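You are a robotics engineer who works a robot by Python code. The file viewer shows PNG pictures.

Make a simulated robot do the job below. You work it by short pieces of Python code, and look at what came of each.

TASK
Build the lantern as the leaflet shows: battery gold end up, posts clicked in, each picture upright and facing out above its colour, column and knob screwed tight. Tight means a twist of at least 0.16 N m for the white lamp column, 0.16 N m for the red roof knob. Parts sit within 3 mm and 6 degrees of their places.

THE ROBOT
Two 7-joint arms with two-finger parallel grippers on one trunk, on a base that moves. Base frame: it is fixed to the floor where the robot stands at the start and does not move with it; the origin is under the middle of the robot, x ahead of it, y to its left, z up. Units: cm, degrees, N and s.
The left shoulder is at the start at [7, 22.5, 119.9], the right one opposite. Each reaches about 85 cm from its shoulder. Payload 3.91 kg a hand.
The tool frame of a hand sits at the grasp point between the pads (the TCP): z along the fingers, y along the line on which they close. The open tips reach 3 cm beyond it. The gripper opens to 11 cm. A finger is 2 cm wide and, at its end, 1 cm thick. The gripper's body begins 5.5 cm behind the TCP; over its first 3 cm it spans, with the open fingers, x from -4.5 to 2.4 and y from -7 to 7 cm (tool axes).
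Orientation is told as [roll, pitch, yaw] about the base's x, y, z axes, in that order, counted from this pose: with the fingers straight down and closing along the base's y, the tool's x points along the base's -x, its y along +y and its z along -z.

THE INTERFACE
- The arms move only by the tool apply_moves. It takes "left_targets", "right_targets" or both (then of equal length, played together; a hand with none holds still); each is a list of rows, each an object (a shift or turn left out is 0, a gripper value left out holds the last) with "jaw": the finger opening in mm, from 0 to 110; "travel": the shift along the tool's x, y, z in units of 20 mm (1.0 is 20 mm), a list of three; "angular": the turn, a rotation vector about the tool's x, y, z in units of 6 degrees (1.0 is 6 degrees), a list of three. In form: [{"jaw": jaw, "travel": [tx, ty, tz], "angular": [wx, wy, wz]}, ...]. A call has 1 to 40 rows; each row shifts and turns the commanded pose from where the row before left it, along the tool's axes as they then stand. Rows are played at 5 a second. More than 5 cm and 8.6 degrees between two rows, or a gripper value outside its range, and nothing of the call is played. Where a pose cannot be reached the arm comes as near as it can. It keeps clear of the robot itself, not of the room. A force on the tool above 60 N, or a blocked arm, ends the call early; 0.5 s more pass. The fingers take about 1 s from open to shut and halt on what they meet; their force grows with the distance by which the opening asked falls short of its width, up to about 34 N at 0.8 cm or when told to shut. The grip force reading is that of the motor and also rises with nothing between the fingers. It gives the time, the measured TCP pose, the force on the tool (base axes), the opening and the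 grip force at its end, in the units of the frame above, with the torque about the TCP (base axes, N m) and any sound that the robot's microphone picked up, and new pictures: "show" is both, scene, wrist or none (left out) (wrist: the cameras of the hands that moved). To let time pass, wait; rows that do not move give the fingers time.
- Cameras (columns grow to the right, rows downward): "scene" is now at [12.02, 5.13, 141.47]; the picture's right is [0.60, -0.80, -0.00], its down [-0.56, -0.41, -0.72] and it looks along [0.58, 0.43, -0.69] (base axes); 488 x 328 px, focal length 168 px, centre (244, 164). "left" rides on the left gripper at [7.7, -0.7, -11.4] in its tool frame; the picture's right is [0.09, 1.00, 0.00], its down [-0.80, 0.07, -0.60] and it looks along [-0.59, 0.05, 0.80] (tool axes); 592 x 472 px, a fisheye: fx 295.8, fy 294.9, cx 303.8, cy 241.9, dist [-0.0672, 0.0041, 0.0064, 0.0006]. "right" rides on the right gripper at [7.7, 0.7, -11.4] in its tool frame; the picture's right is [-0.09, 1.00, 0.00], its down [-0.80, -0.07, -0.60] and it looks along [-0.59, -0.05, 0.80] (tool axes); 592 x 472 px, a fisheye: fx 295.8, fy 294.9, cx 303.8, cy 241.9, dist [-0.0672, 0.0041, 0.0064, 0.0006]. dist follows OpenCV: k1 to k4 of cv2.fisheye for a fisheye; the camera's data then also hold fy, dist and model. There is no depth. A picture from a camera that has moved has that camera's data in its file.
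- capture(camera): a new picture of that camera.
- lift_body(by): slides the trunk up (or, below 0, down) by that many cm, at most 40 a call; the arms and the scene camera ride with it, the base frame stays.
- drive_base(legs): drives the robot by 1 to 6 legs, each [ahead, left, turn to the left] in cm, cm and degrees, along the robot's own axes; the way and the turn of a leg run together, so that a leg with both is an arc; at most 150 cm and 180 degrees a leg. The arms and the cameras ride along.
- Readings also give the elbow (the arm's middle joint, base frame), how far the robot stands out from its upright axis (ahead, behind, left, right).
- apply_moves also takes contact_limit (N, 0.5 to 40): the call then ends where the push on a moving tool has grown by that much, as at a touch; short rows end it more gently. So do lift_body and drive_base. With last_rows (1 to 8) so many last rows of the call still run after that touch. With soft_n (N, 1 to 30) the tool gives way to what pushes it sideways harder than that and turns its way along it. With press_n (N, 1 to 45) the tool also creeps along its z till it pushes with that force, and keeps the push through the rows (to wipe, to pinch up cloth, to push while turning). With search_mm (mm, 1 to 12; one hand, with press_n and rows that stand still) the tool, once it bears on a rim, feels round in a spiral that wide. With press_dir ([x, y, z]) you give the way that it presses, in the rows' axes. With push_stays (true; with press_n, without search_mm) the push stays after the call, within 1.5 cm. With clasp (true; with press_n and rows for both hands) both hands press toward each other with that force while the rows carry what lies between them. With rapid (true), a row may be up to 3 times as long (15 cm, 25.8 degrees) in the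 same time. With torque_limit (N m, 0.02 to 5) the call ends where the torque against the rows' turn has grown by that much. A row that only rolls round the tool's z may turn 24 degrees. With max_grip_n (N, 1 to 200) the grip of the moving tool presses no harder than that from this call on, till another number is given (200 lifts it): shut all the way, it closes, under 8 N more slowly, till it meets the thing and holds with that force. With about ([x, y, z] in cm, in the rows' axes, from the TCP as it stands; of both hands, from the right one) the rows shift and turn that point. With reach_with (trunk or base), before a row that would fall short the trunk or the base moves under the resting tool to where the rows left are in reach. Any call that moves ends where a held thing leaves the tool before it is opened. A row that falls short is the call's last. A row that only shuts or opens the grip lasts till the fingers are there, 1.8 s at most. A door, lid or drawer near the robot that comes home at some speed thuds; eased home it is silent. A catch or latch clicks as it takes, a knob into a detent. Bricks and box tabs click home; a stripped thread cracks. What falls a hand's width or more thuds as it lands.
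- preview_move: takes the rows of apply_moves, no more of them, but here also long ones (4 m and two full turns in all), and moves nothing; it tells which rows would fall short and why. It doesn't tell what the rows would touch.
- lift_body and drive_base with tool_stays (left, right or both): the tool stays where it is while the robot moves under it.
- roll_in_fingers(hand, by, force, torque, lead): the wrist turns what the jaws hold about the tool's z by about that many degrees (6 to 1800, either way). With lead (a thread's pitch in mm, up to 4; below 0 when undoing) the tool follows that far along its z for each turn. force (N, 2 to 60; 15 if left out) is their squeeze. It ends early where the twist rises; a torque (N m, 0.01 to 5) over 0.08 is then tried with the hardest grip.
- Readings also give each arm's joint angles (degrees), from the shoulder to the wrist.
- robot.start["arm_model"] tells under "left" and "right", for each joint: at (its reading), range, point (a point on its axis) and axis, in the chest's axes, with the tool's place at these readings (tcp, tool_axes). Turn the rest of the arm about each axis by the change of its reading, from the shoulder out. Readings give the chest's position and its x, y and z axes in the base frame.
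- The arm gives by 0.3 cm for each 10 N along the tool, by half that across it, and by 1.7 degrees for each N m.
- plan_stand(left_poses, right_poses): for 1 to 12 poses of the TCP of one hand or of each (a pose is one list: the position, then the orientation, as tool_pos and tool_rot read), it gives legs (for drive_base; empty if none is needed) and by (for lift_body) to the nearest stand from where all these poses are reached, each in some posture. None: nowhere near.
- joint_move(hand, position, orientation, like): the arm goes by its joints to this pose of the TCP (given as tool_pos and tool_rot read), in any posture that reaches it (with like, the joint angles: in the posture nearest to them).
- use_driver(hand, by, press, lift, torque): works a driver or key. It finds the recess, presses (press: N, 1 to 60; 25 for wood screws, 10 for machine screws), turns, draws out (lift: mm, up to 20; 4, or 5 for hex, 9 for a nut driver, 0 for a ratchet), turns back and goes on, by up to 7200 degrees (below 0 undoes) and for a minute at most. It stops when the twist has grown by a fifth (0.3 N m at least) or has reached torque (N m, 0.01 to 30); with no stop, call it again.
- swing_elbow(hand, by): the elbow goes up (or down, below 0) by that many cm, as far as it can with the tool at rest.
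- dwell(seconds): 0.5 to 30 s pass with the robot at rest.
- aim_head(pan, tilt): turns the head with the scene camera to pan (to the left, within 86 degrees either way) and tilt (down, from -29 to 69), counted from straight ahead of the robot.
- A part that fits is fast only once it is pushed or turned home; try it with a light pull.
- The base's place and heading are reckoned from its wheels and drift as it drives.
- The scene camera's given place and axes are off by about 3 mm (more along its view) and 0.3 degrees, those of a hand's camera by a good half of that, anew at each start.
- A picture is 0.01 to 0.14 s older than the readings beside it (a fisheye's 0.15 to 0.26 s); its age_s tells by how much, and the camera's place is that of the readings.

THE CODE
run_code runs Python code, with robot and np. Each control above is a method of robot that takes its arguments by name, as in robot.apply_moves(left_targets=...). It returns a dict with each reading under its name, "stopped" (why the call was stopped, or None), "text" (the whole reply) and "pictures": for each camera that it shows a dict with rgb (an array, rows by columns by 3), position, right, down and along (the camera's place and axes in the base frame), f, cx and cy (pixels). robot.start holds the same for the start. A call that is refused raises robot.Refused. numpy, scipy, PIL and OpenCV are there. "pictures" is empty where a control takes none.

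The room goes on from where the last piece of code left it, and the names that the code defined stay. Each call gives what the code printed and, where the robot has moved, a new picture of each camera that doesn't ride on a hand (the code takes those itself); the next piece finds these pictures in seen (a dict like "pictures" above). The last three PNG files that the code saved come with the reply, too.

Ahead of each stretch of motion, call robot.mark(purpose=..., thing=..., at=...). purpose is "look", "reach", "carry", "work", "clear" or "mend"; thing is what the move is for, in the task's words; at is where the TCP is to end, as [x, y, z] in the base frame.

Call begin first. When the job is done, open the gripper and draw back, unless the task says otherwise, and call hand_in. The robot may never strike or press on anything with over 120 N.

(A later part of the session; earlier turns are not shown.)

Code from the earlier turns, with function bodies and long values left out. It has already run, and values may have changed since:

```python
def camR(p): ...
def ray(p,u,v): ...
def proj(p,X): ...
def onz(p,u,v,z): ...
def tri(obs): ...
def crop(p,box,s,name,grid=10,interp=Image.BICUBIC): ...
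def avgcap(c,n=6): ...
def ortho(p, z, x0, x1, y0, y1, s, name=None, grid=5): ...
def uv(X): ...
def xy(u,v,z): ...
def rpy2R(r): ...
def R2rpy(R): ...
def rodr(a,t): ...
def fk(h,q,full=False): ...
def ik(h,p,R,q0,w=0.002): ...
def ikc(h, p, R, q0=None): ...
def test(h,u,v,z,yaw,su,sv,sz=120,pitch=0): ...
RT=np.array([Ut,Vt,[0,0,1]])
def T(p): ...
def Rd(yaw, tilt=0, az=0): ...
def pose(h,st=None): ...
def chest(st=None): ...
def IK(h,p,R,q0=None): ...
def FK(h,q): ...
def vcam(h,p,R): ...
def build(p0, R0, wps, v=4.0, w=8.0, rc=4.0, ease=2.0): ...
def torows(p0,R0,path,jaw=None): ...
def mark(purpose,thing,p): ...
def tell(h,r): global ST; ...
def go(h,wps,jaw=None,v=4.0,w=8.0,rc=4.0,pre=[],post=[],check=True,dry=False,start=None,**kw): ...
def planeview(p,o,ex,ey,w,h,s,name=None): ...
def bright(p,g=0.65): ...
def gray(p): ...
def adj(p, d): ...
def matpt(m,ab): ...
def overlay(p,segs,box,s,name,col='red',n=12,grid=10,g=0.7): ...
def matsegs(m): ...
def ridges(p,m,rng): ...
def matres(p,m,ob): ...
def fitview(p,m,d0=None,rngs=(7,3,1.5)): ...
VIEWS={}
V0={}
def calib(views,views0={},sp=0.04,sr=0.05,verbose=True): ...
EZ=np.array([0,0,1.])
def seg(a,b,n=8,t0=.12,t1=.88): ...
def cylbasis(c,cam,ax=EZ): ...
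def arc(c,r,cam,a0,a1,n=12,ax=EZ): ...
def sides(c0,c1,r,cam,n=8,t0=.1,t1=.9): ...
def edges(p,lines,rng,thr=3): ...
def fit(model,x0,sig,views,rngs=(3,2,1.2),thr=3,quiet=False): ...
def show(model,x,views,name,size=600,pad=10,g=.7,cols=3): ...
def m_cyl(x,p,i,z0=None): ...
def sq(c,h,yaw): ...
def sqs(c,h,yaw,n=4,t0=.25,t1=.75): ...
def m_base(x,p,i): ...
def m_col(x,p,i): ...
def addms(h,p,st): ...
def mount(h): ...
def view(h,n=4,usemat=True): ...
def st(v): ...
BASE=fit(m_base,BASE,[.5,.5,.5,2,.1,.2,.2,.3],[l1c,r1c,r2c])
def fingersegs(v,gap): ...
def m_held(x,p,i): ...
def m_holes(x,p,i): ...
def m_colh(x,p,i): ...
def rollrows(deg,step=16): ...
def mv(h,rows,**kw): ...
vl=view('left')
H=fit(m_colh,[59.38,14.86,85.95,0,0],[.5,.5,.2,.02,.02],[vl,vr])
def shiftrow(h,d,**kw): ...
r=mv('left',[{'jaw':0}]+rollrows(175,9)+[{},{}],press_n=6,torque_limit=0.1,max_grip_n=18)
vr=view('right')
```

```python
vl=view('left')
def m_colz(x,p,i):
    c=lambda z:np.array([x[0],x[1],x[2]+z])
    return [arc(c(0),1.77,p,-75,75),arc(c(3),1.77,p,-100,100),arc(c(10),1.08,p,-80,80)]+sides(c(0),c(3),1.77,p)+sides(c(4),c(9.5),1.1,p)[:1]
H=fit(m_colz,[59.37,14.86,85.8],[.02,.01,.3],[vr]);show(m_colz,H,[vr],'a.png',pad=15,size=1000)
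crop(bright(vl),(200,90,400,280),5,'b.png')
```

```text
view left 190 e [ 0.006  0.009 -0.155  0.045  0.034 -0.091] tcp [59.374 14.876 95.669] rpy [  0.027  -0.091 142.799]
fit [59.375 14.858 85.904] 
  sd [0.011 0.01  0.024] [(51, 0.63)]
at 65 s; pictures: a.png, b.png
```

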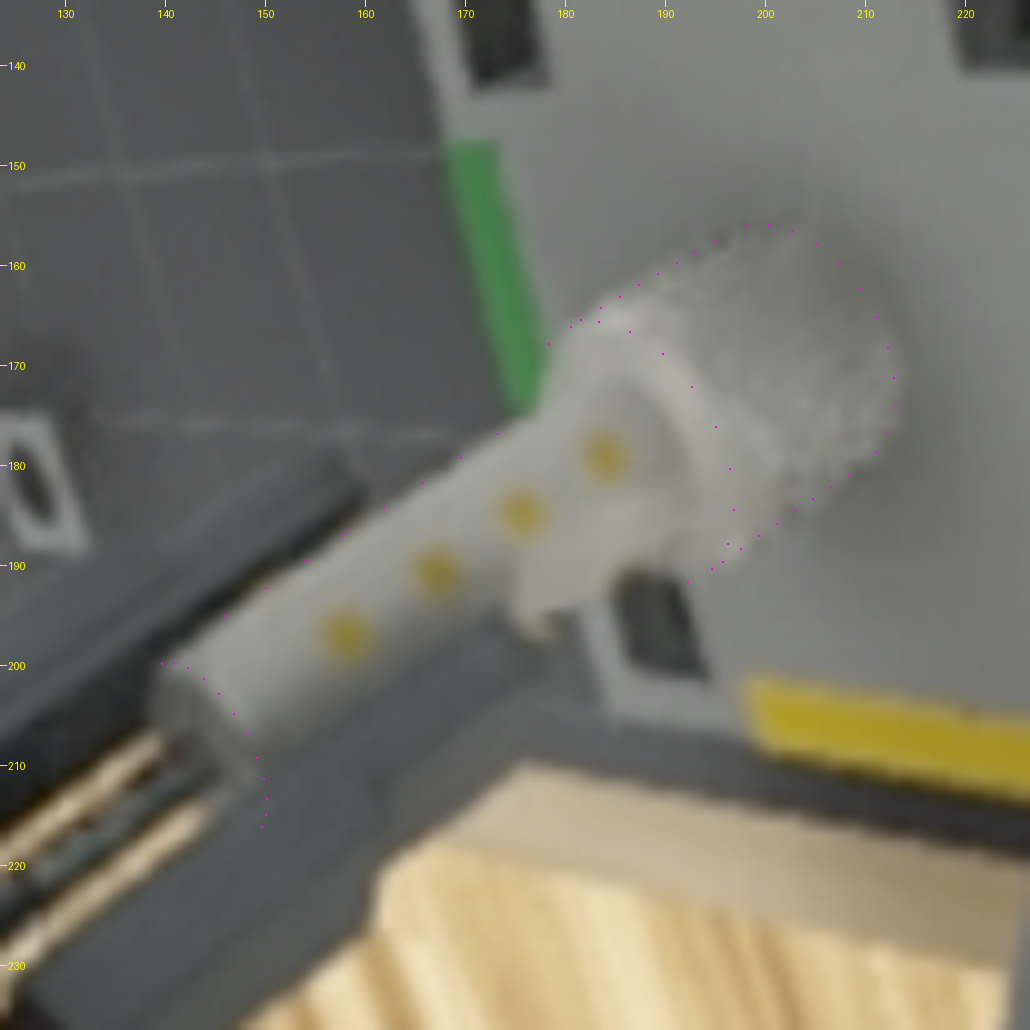

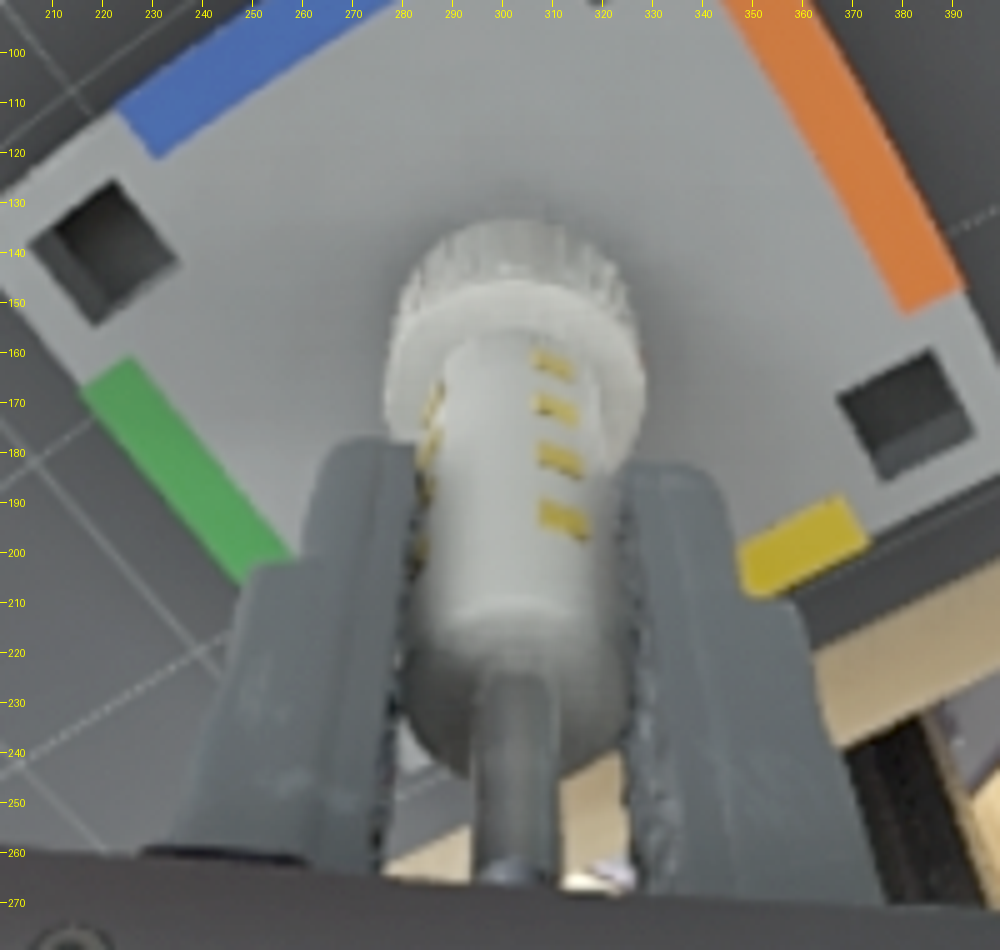

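```python
for k in range(3):
    mark('work','white lamp column',(59.38,14.85,95.8))
    r=mv('left',[{'jaw':31}]+[dict(x,travel=[0,0,-.15/9]) for x in rollrows(-175,22)])
    r=mv('left',[{'jaw':0}]+rollrows(175,9)+[{},{}],press_n=6,torque_limit=0.1,max_grip_n=18)
    vr=view('right');H=fit(m_colz,[59.37,14.86,85.8],[.02,.01,.3],[vr])
    if r['stopped'] or abs(r['left_moment'][2])>.06: break
show(m_colz,H,[vr],'a.png',pad=15,size=800)
B1=fit(m_holes,BASE[:4],[.5,.5,.02,2],[vr])
```

```text
t 68.1 left pos [59.327 14.807 95.68 ] rpy [  0.    0.1 -42.6] F [-0.309  0.803  0.2  ] M [-0.027, 0.017, 0.02] gap 3.09 grip 0.1 
  q [110.3, -5.2, -108.1, 86.9, -71.0, 21.0, 139.9] stopped None {"left joints allow a turn about the tool's z of": [160.0, -30.0], 'stops so far': 1}
t 73.4 left pos [59.32  14.819 95.61 ] rpy [ -0.1  -0.2 176.9] F [0.322 0.846 0.1  ] M [-0.044, -0.009, -0.13] gap 2.12 grip 16.8 
  q [125.7, -11.1, -124.3, 91.9, -46.8, 33.6, 12.3] stopped stopped in row 19 (left hand): the torque grew by the amount asked; the commanded pose is now the measured one {"left joints allow a turn about the tool's z of": [40.0, -170.0], 'stops so far': 1, 'stopped in row 19 (left hand)': 'the torque grew by the amount asked; the commanded pose is now the measured one'}
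view right 172 e [ 0.028 -0.002 -0.047  0.069 -0.029  0.042] tcp [ 63.888  -6.177 100.004] rpy [ -25.233   -0.235 -179.732]
fit [59.36  14.859 85.722] 
  sd [0.01  0.01  0.028] [(40, 0.22)]
fit [59.376 14.865 85.684  0.267] 
  sd [0.014 0.024 0.018 0.111] [(62, 0.12)]
at 73 s; pictures: scene, a.png
```

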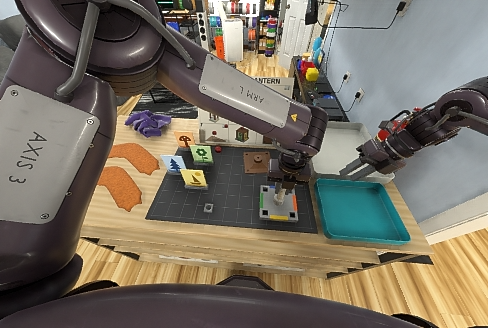

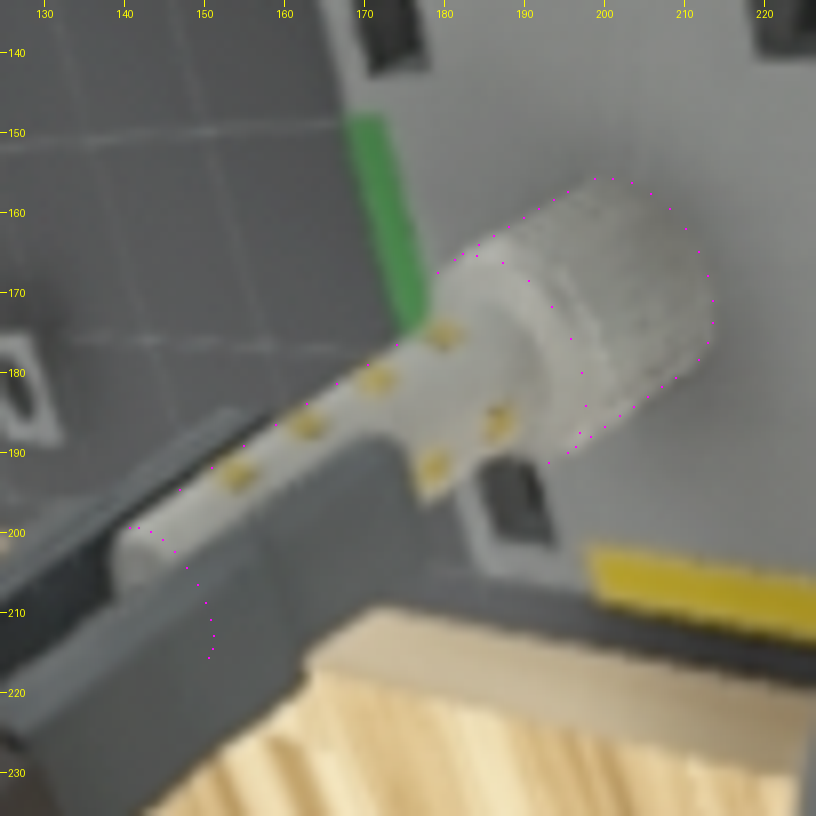

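```python
mark('work','white lamp column',(59.36,14.85,95.6))
r=mv('left',[{'jaw':0},{}]+[{'angular':[0,0,1/6]}]*4+[{},{}],press_n=8,torque_limit=0.45,max_grip_n=200)
print(r['text'])
```

```text
t 75.2 left pos [59.33  14.817 95.6  ] rpy [  0.   -0.3 173.5] F [-3.07  1.31  7.6 ] M [-0.015, -0.017, 0.18] gap 2.1 grip 33.5 
  q [125.9, -11.5, -124.9, 91.7, -46.0, 34.0, 9.1] stopped None {'left_mean force': [-2.28, 0.84, 8.4], 'right_mean force': [-0.09, -0.25, -0.08], "left joints allow a turn about the tool's z of": [40.0, -180.0], 'stops so far': 1}
clock: 75.2
left_tool_pos: [53.73, 29.2, 95.6]
left_tool_rot: [0.0, -0.3, -172.0]
left_wrist_force: [-3.3, 0.5, 7.6]
left_mean force: [-2.28, 0.84, 8.4]
left_moment: [-0.01, -0.02, 0.18]
left_finger_gap: 2.1
left_gripper_force: 33.5
left_joint angles: [125.9, -11.5, -124.9, 91.7, -46.0, 34.0, 9.1]
left_elbow: [37.05, 50.53, 136.18]
right_tool_pos: [63.29, 10.04, 100.04]
right_tool_rot: [-25.2, -0.2, -165.2]
right_wrist_force: [-0.1, -0.2, 0.1]
right_mean force: [-0.09, -0.25, -0.08]
right_moment: [-0.07, -0.01, -0.01]
right_finger_gap: 3.61
right_gripper_force: 0.1
right_joint angles: [117.7, 69.3, -115.9, 99.7, -75.1, 31.2, -57.1]
right_elbow: [40.57, -15.69, 124.84]
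left joints allow a turn about the tool's z of: [40.0, -180.0]
trunk travel left (down, up): [-69.6, 24.4]
robot x, y, heading: [10.43, 27.8, 14.6]
stands out: [57.1, 26.5, 28.8, 57.3]
chest position: [10.86, 27.82, 120.1]
chest axes: [[0.9682, 0.2502, -0.003], [-0.2502, 0.9682, 0.0019], [0.0034, -0.0011, 1.0]]
head pan, tilt: [5.1, 50.0]
stops so far: 1
at 75 s; pictures: scene
```

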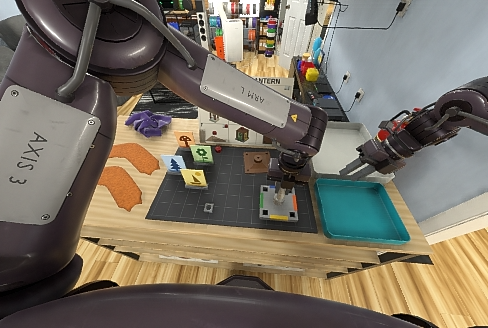

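```python
r=mv('left',[{'angular':[0,0,1.5/6]}]*4+[{},{}],press_n=8,torque_limit=0.2)
vr=view('right');B1=fit(m_holes,BASE[:4],[.5,.5,.02,2],[vr]);show(m_colz,H,[vr],'a.png',pad=15,size=800)
```

```text
t 76.5 left pos [59.332 14.827 95.6  ] rpy [  0.   -0.4 167.6] F [-1.202  1.344  8.5  ] M [-0.005, 0.022, 0.26] gap 2.1 grip 33.3 
  q [126.7, -11.9, -125.7, 91.9, -44.6, 34.5, 4.0] stopped None {'left_mean force': [-1.83, 0.67, 8.0], 'right_mean force': [0.18, -0.22, -0.14], "left joints allow a turn about the tool's z of": [30.0, -180.0], 'stops so far': 1}
view right 176 e [ 0.005 -0.008 -0.048  0.078 -0.037  0.03 ] tcp [ 63.836  -6.145 100.046] rpy [ -25.236   -0.18  -179.746]
fit [59.372 14.859 85.681  0.318] 
  sd [0.014 0.024 0.018 0.114] [(61, 0.15)]
at 77 s; pictures: scene, a.png
```

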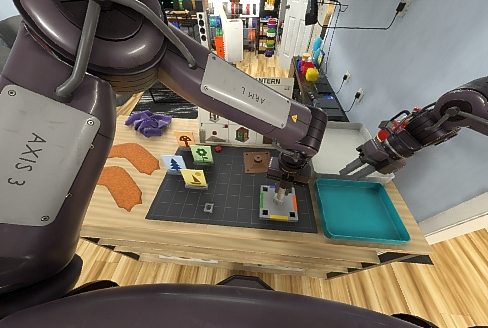

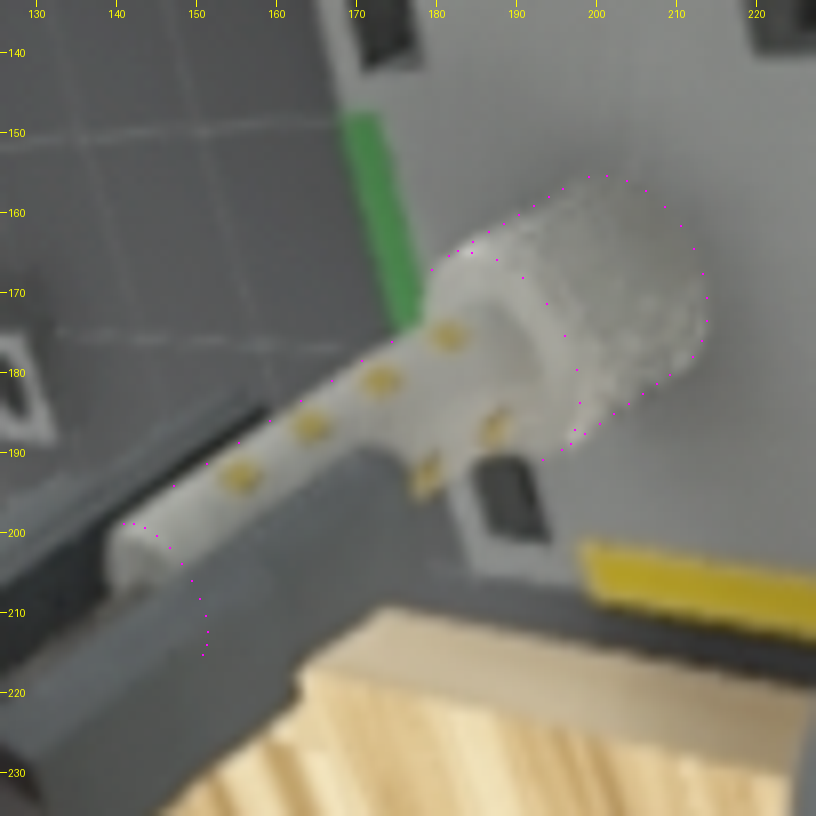

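```python
def rowsfor(h,wps,jaw=None,v=4.0,w=8.0,rc=4.0,pre=[],post=[],start=None):
    p0,R0=start or pose(h);return list(pre)+torows(p0,R0,build(p0,R0,wps,v,w,rc),jaw)+list(post)
def both(L,R,dry=False,**kw):
    n=max(len(L),len(R));L=L+[{}]*(n-len(L));R=R+[{}]*(n-len(R))
    pv=robot.preview_move(left_targets=L,right_targets=R);print(n,'rows; preview:',pv['text'][:700])
    if dry or 'every row is in reach' not in pv['text']: return
    r=robot.apply_moves(left_targets=L,right_targets=R,**kw);tell('left',r);tell('right',r);return r
p,R=pose('left')
LW=((61,36,101.5),Rd(270,33,-90))
L=rowsfor('left',[((p[0],p[1],107.5),Rd(180),3),LW],jaw=75,v=[3.5,4],pre=[{'jaw':45}])
R_=rowsfor('right',[((69.55,6.7,103),Rd(180),3),((69.55,6.7,100.5),Rd(180))],jaw=36,v=[3,1.5],pre=[{}]*8,post=[{},{}])
print(len(L),len(R_))
mark('reach','posts',(69.55,6.7,100.5))
r=both(L,R_)
vl=view('left');vr=view('right')
crop(bright(vl),(100,40,500,300),3,'a.png',grid=20);crop(bright(vr),(100,0,500,300),3,'b.png',grid=20)
```

```text
19 19
19 rows; preview: every row is in reach
t 82.7 left pos [ 61.101  35.885 101.04 ] rpy [  0.  -33.  -90.4] F [ 0.072 -0.122 -0.7  ] M [0.0, 0.0, 0.03] gap 7.48 grip 0.0 
  q [114.0, 58.2, -111.8, 117.5, -52.5, 26.1, 67.1] stopped None {"left joints allow a turn about the tool's z of": [250.0, -110.0], "right joints allow a turn about the tool's z of": [200.0, -150.0], 'stops so far': 1}
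t 82.7 right pos [ 69.639   6.831 100.56 ] rpy [   0.1    0.  -179.7] F [ 0.194 -0.05  -0.3  ] M [0.01, -0.003, 0.02] gap 3.61 grip 0.0 
  q [122.1, 30.3, -123.9, 93.2, -72.0, 26.1, -31.3] stopped None {"left joints allow a turn about the tool's z of": [250.0, -110.0], "right joints allow a turn about the tool's z of": [200.0, -150.0], 'stops so far': 1}
view left 160 e [-0.101 -0.115 -0.187  0.039 -0.032  0.003] tcp [ 61.061  36.219 101.094] rpy [ -0.093 -32.907 -90.329]
view right 238 e [-0.172  0.031 -0.049 -0.034 -0.01  -0.06 ] tcp [ 69.616   6.886 100.512] rpy [   0.069    0.015 -179.864]
at 83 s; pictures: scene, a.png, b.png
```

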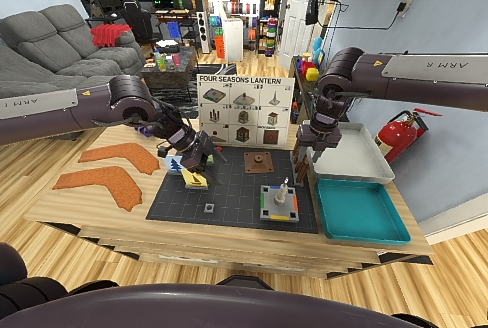

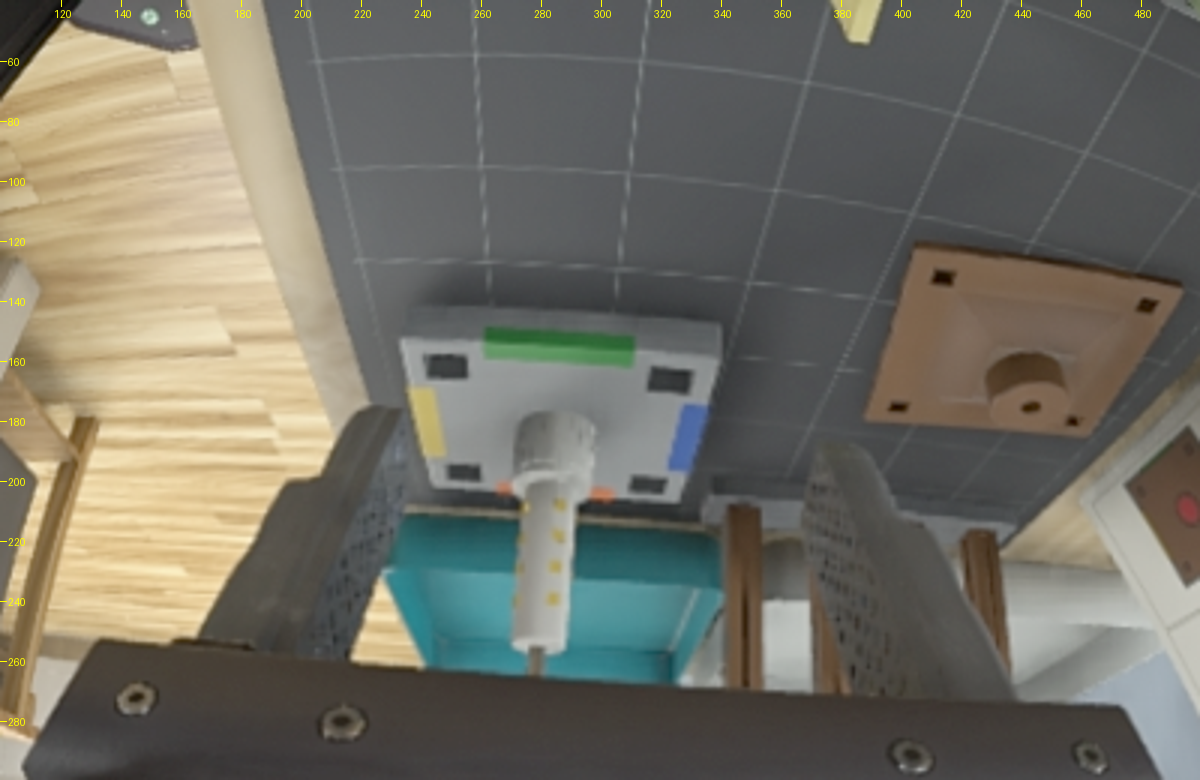

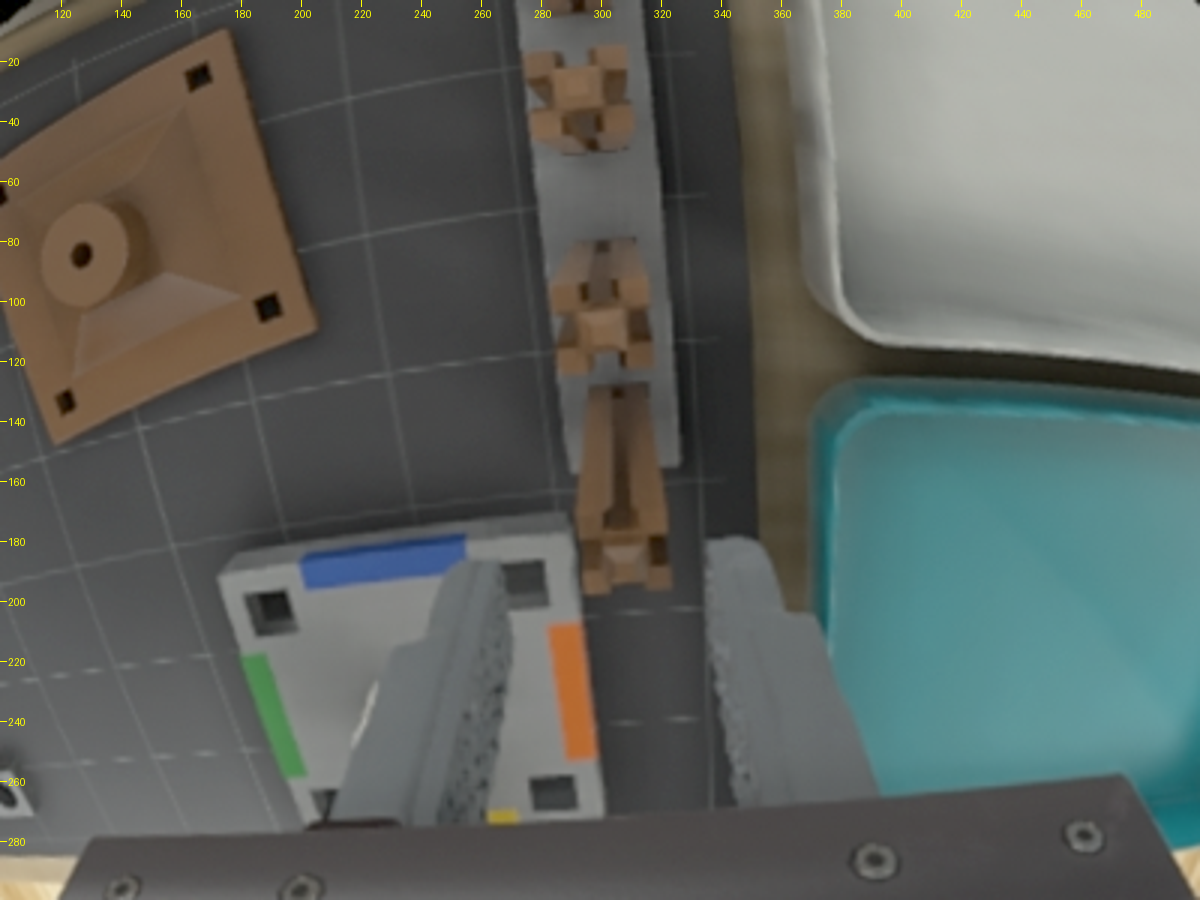

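```python
print(list(VIEWS));VIEWS.pop([k for k in VIEWS if k[0]=='l'][-1])
MAT,DM,CV=calib(VIEWS,V0,sp=.06,sr=.07);ZM=MAT[2]
l1c,l2c,r1c,r2c,s2c=[CV[k] for k in ['l1','l2','r1','r2','s2']]
vl=view('left');vr=view('right');r3c=vr
BASE=fit(m_base,BASE,[.5,.5,.5,2,.1,.2,.2,.3],[l1c,r1c,r2c])
crop(bright(vr),(250,0,350,210),6,'a.png');crop(bright(r2c),(145,25,270,125),10,'b.png')
```

```text
['l1', 'l2', 'r1', 'r2', 's1', 's2', 'l12', 'r13', 'l14', 'l15', 'l16', 'l18', 'l19', 'l20', 'l23', 'l24', 'r25']
mat [68.858 31.476 83.669  0.342] [0.02  0.021 0.074 0.044] drift [0.155 0.405 0.176] cost 330.7528991939021
left [ 0.026  0.119 -0.069 -0.351  0.215 -0.032] [0.024 0.051 0.059 0.03  0.035 0.042]
right [ 0.062  0.125 -0.004  0.025  0.102 -0.155] [0.039 0.055 0.064 0.044 0.045 0.047]
scene [ 0.345 -0.033  0.315 -0.372  0.177 -0.14 ] [0.13  0.14  0.085 0.116 0.106 0.069]
  l1 [-0.009  0.041  0.002 -0.026  0.001 -0.034]
  l2 [-0.017 -0.054  0.035  0.025  0.088  0.04 ]
  r1 [ 0.114 -0.091  0.093 -0.013 -0.024 -0.004]
  r2 [-0.013  0.058  0.005 -0.006 -0.003 -0.015]
  s1 [-0.011 -0.001  0.005 -0.017 -0.007 -0.004]
  s2 [-0.005  0.003  0.    -0.009 -0.012 -0.02 ]
  l12 [ 0.14   0.032  0.002 -0.012  0.008  0.067]
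  r13 [ 0.043  0.016 -0.044  0.099 -0.026  0.052]
  l14 [-0.153 -0.019 -0.025 -0.015 -0.071  0.122]
  l15 [ 0.076 -0.011  0.066 -0.016  0.009  0.004]
  l16 [ 0.004 -0.001  0.022  0.057 -0.018  0.   ]
  l18 [-0.047 -0.032  0.058 -0.007 -0.025 -0.003]
  l19 [-0.039  0.078  0.029 -0.031  0.027 -0.087]
  l20 [-0.008  0.012 -0.053 -0.02  -0.034 -0.067]
  l23 [ 0.038 -0.007 -0.14   0.05   0.075 -0.053]
  r25 [-0.141  0.019 -0.047 -0.059  0.025 -0.028]
  l0 [ 0.019 -0.026 -0.003 -0.032 -0.044  0.008]
  r0 [ 0.005  0.012 -0.008 -0.019  0.037 -0.016]
  s0 [ 0.03  -0.003 -0.     0.011  0.026  0.018]
view left 162 e [-0.081 -0.144 -0.181  0.04  -0.011  0.02 ] tcp [ 61.088  36.228 101.065] rpy [ -0.061 -32.905 -90.339]
view right 237 e [-0.122  0.024 -0.03  -0.04  -0.009 -0.038] tcp [ 69.605   6.836 100.494] rpy [   0.082    0.008 -179.881]
fit [59.376 14.843 85.669  0.291  4.6    0.9    1.26   0.832] 
  sd [0.007 0.007 0.008 0.067 0.005 0.005 0.013 0.03 ] [(88, 0.11), (79, 0.19), (85, 0.14)]
at 83 s; pictures: a.png, b.png
```

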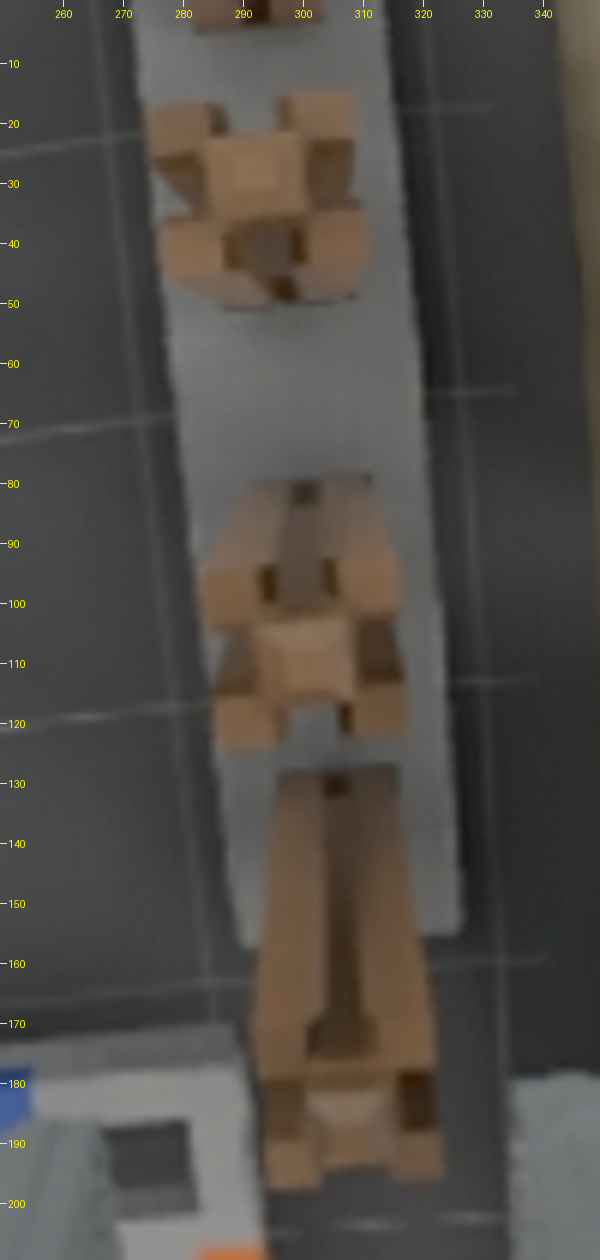

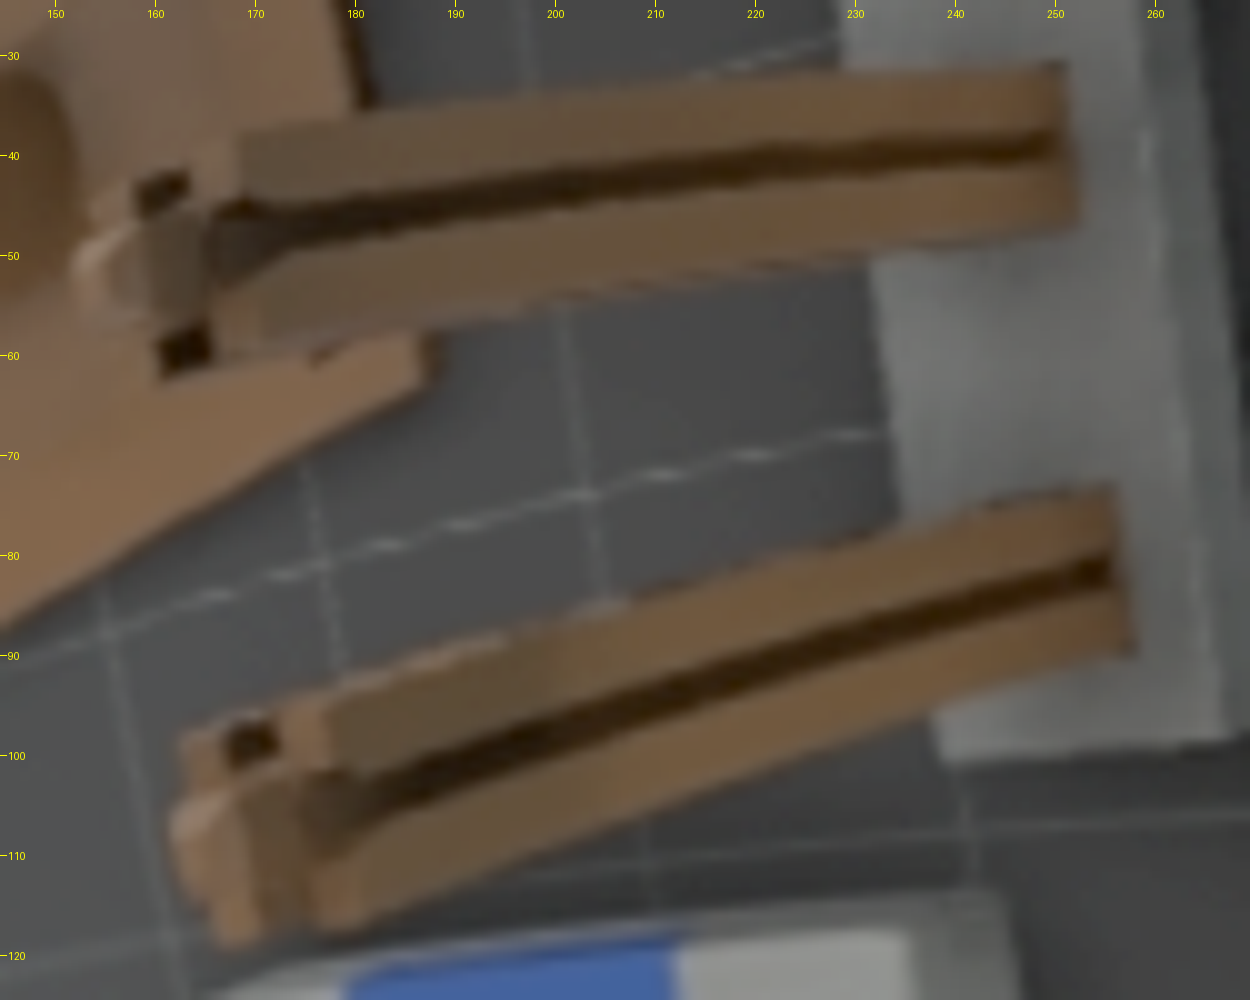

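```python
def boxsil(c0,B,hx,hy,z0,z1,p,n=10):
    # the two silhouette edges along B[:,2] of a box with centre line c0+B[:,2]*z
    d=B.T@(p['position']-c0);L=[]
    for a in(1,-1):
        for b in(1,-1):
            if (a*d[0]>hx)!=(b*d[1]>hy): L.append(seg(c0+B@[a*hx,b*hy,z0],c0+B@[a*hx,b*hy,z1],n,0,1))
    return L
def silsigns(c0,B,hx,hy,p):
    d=B.T@(p['position']-c0);return [(a,b) for a in(1,-1) for b in(1,-1) if (a*d[0]>hx)!=(b*d[1]>hy)]
def toplines(c,B,h):
    L=[]
    for a in(1,-1):
        for b in(1,-1):
            L+=[seg(c+B@[a*h,b*h,0],c+B@[a*h,b*(h-.5),0],3,.25,.75),seg(c+B@[a*h,b*h,0],c+B@[a*(h-.5),b*h,0],3,.25,.75)]
    return L
def mk_post(u0,v0):
    def m(x,p,i):
        B=rodr(EZ,np.radians(x[3]));c=np.array(x[:3]);h=x[4]
        return [seg(c+B@[a*h,b*h,-.5],c+B@[a*h,b*h,-9.5],12) for a,b in silsigns(np.array([u0,v0,95]),np.eye(3),.85,.85,p)]+toplines(c,B,h)
    return m
print(tri([(vr,323.5,196),(r2c,181.5,116.5)]),tri([(vr,322,175),(r2c,177,94.5)]),tri([(vr,315.8,127),(r2c,256,73)]))
POSTS=[]
for u0 in(69.55,74.5):
    m=mk_post(u0,6.65);x=fit(m,[u0,6.65,95.1,.3,.85],[.5,.5,.5,3,.1],[vr,r2c,l1c]);POSTS.append(x)
    show(m,x,[vr,r2c,l1c],'a.png' if u0<70 else 'b.png')
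m=mk_post(79.45,6.65);POSTS.append(fit(m,[79.45,6.7,x[2],.3,x[4]],[.5,.5,.02,3,.02],[vr,l1c]))
```

```text
(array([68.562,  5.546, 95.439]), [0.02, 0.02]) (array([70.254,  5.526, 95.583]), [0.18, 0.18]) (array([70.459,  5.509, 84.903]), [0.01, 0.01])
fit [69.496  6.47  95.488  0.941  0.914] 
  sd [0.006 0.006 0.012 0.341 0.004] [(45, 0.22), (47, 0.32), (42, 0.84)]
fit [74.307  6.511 95.486  0.415  0.909] 
  sd [0.006 0.005 0.015 0.349 0.003] [(48, 0.18), (36, 0.26), (46, 0.7)]
fit [79.107  6.537 95.502  0.676  0.903] 
  sd [0.007 0.006 0.018 0.505 0.004] [(47, 0.35), (47, 0.6)]
at 83 s; pictures: a.png, b.png
```

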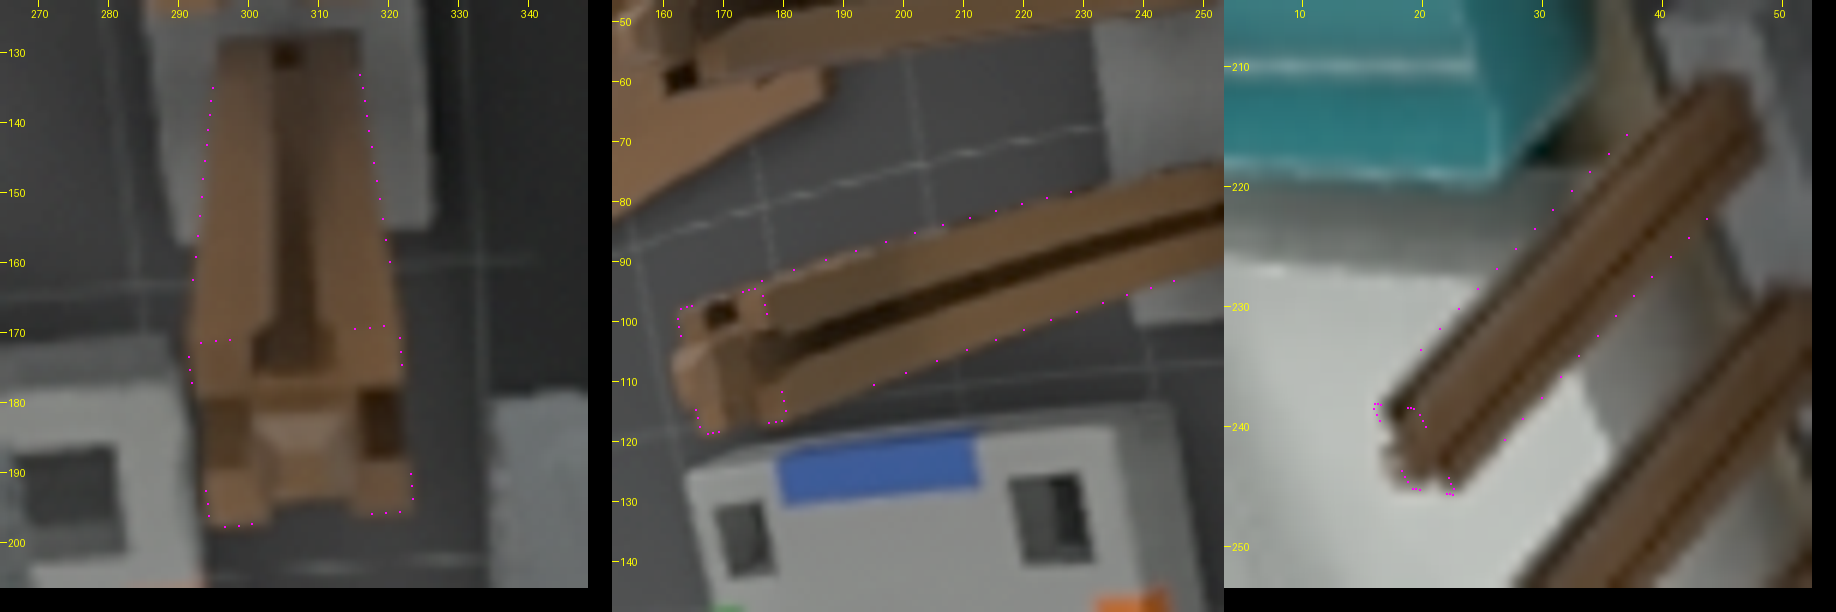

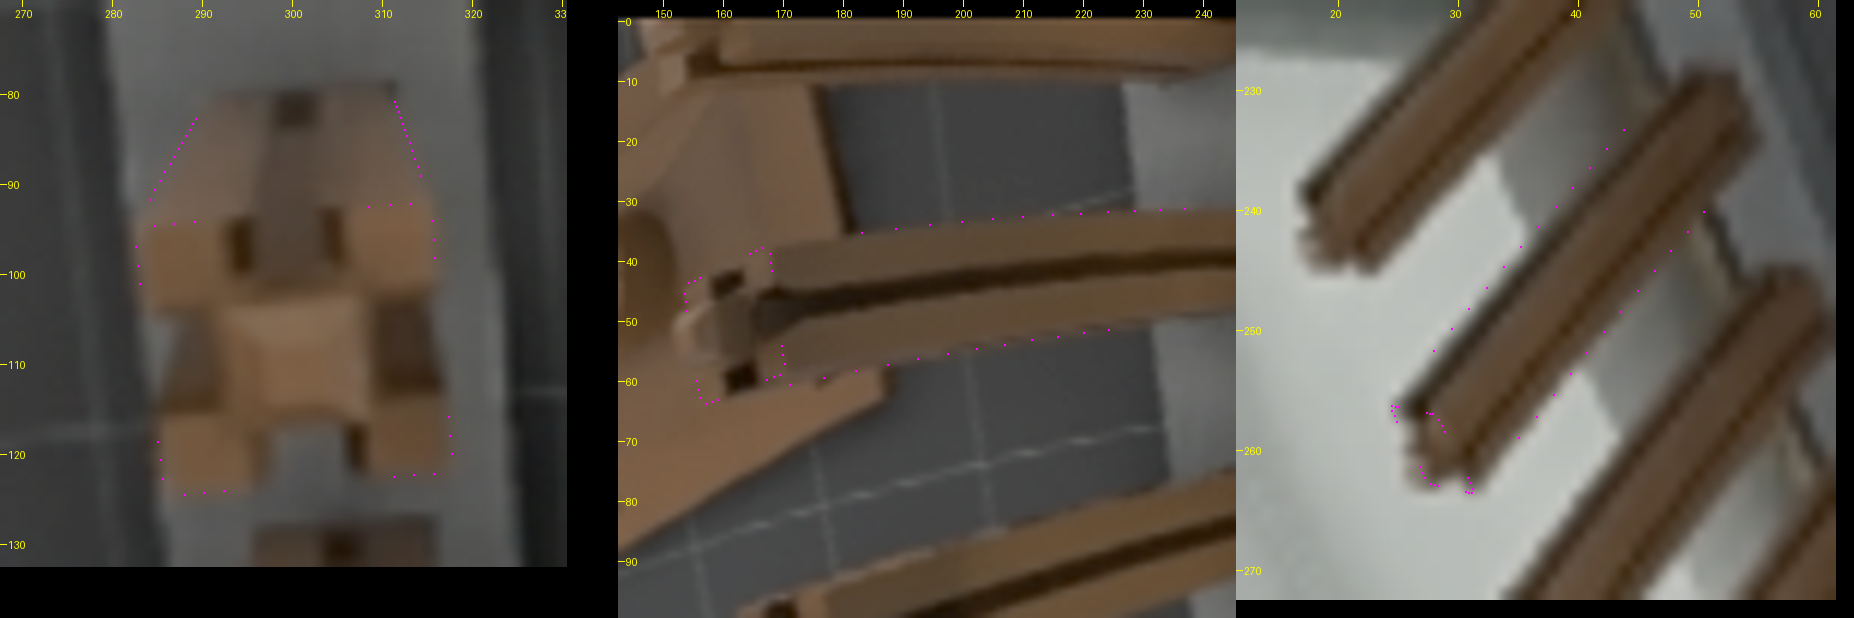

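```python
POSTS.append(POSTS[2]+[4.8,.03,0,0,0])
YB=0.33
HOLE=dict(zip(['BL','BR','FR','FL'],sq(BASE[:3],4.6,YB)));print(HOLE)
RP=Rd(180+YB)
P1=POSTS[0];pg=(P1[0],P1[1],95.5)
mark('reach','posts',pg)
r=go('right',[((pg[0],pg[1],99),RP,.7),(pg,RP)],v=1.6,start=st(vr),post=[{},{'jaw':0}],max_grip_n=200)
vr=view('right')
crop(bright(vr),(200,80,400,280),4,'a.png')
```

```text
{'BL': array([63.949, 19.469, 85.669]), 'BR': array([64.002, 10.27 , 85.669]), 'FR': array([54.803, 10.217, 85.669]), 'FL': array([54.75 , 19.416, 85.669])}
8 rows; preview: every row is in reach
t 84.9 right pos [69.578  6.475 95.51 ] rpy [   0.1   -0.1 -179.8] F [ 0.29  -0.075  0.1  ] M [0.068, -0.018, -0.01] gap 1.78 grip 34.2 
  q [116.5, 30.9, -125.2, 93.3, -67.9, 21.2, -30.6] stopped None {'left_mean force': [0.2, -0.05, 0.15], 'right_mean force': [0.06, -0.07, -0.1], "right joints allow a turn about the tool's z of": [210.0, -150.0], 'stops so far': 1}
view right 192 e [-0.066 -0.163 -0.054  0.089 -0.006  0.099] tcp [69.586  6.412 95.463] rpy [   0.077   -0.083 -179.89 ]
at 85 s; pictures: scene, a.png
```

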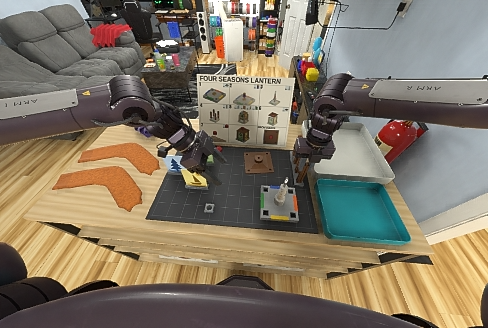

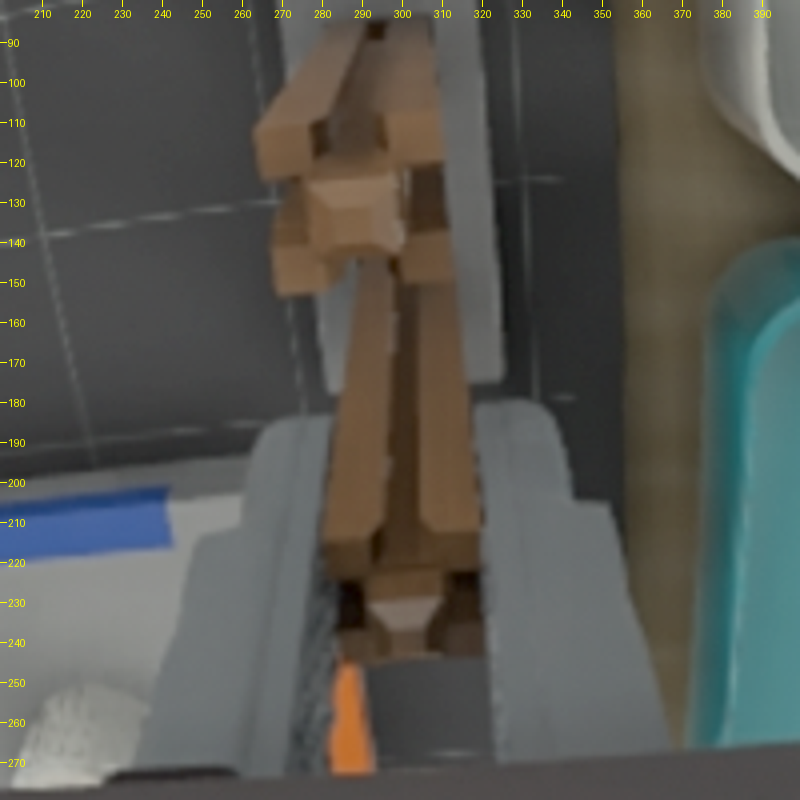

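```python
h=HOLE['FL'];p=vr['tcp']
mark('carry','posts',(h[0],h[1],98.2))
r=go('right',[((p[0],p[1],100.5),RP,2),((65.5,20.4,100.8),RP,5),((h[0],h[1],100.5),RP,2),((h[0],h[1],98.2),RP)],v=[2,3.5,3,1.2],start=st(vr),post=[{},{}])
vr=view('right');vl=view('left')
crop(bright(vr),(240,70,380,260),6,'a.png');crop(bright(vl),(220,135,350,270),8,'b.png')
for v in(vl,vr): fit(m_holes,BASE[:4],[.5,.5,.02,2],[v])
```

```text
16 rows; preview: every row is in reach
t 88.4 right pos [54.811 19.353 98.44 ] rpy [  -0.1   -0.1 -179.4] F [-0.527  0.756  0.5  ] M [-0.014, 0.024, 0.0] gap 1.74 grip 33.3 
  q [120.8, 22.7, -111.8, 119.9, -67.7, 19.9, 5.1] stopped None {'left_mean force': [0.0, -0.24, 0.38], 'right_mean force': [0.11, 0.25, -0.68], "right joints allow a turn about the tool's z of": [170.0, -190.0], 'stops so far': 1}
view right 182 e [ 0.022  0.017 -0.027 -0.029  0.05  -0.042] tcp [54.734 19.382 98.358] rpy [  -0.25    -0.018 -179.478]
view left 164 e [ 0.036 -0.034 -0.064 -0.007  0.072  0.091] tcp [ 61.104  36.151 101.09 ] rpy [ -0.052 -33.001 -90.398]
fit [59.343 14.861 85.668  0.129] 
  sd [0.011 0.035 0.018 0.119] [(64, 0.27)]
fit [59.328 14.835 85.67   0.104] 
  sd [0.008 0.008 0.017 0.072] [(52, 0.24)]
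at 88 s; pictures: scene, a.png, b.png
```

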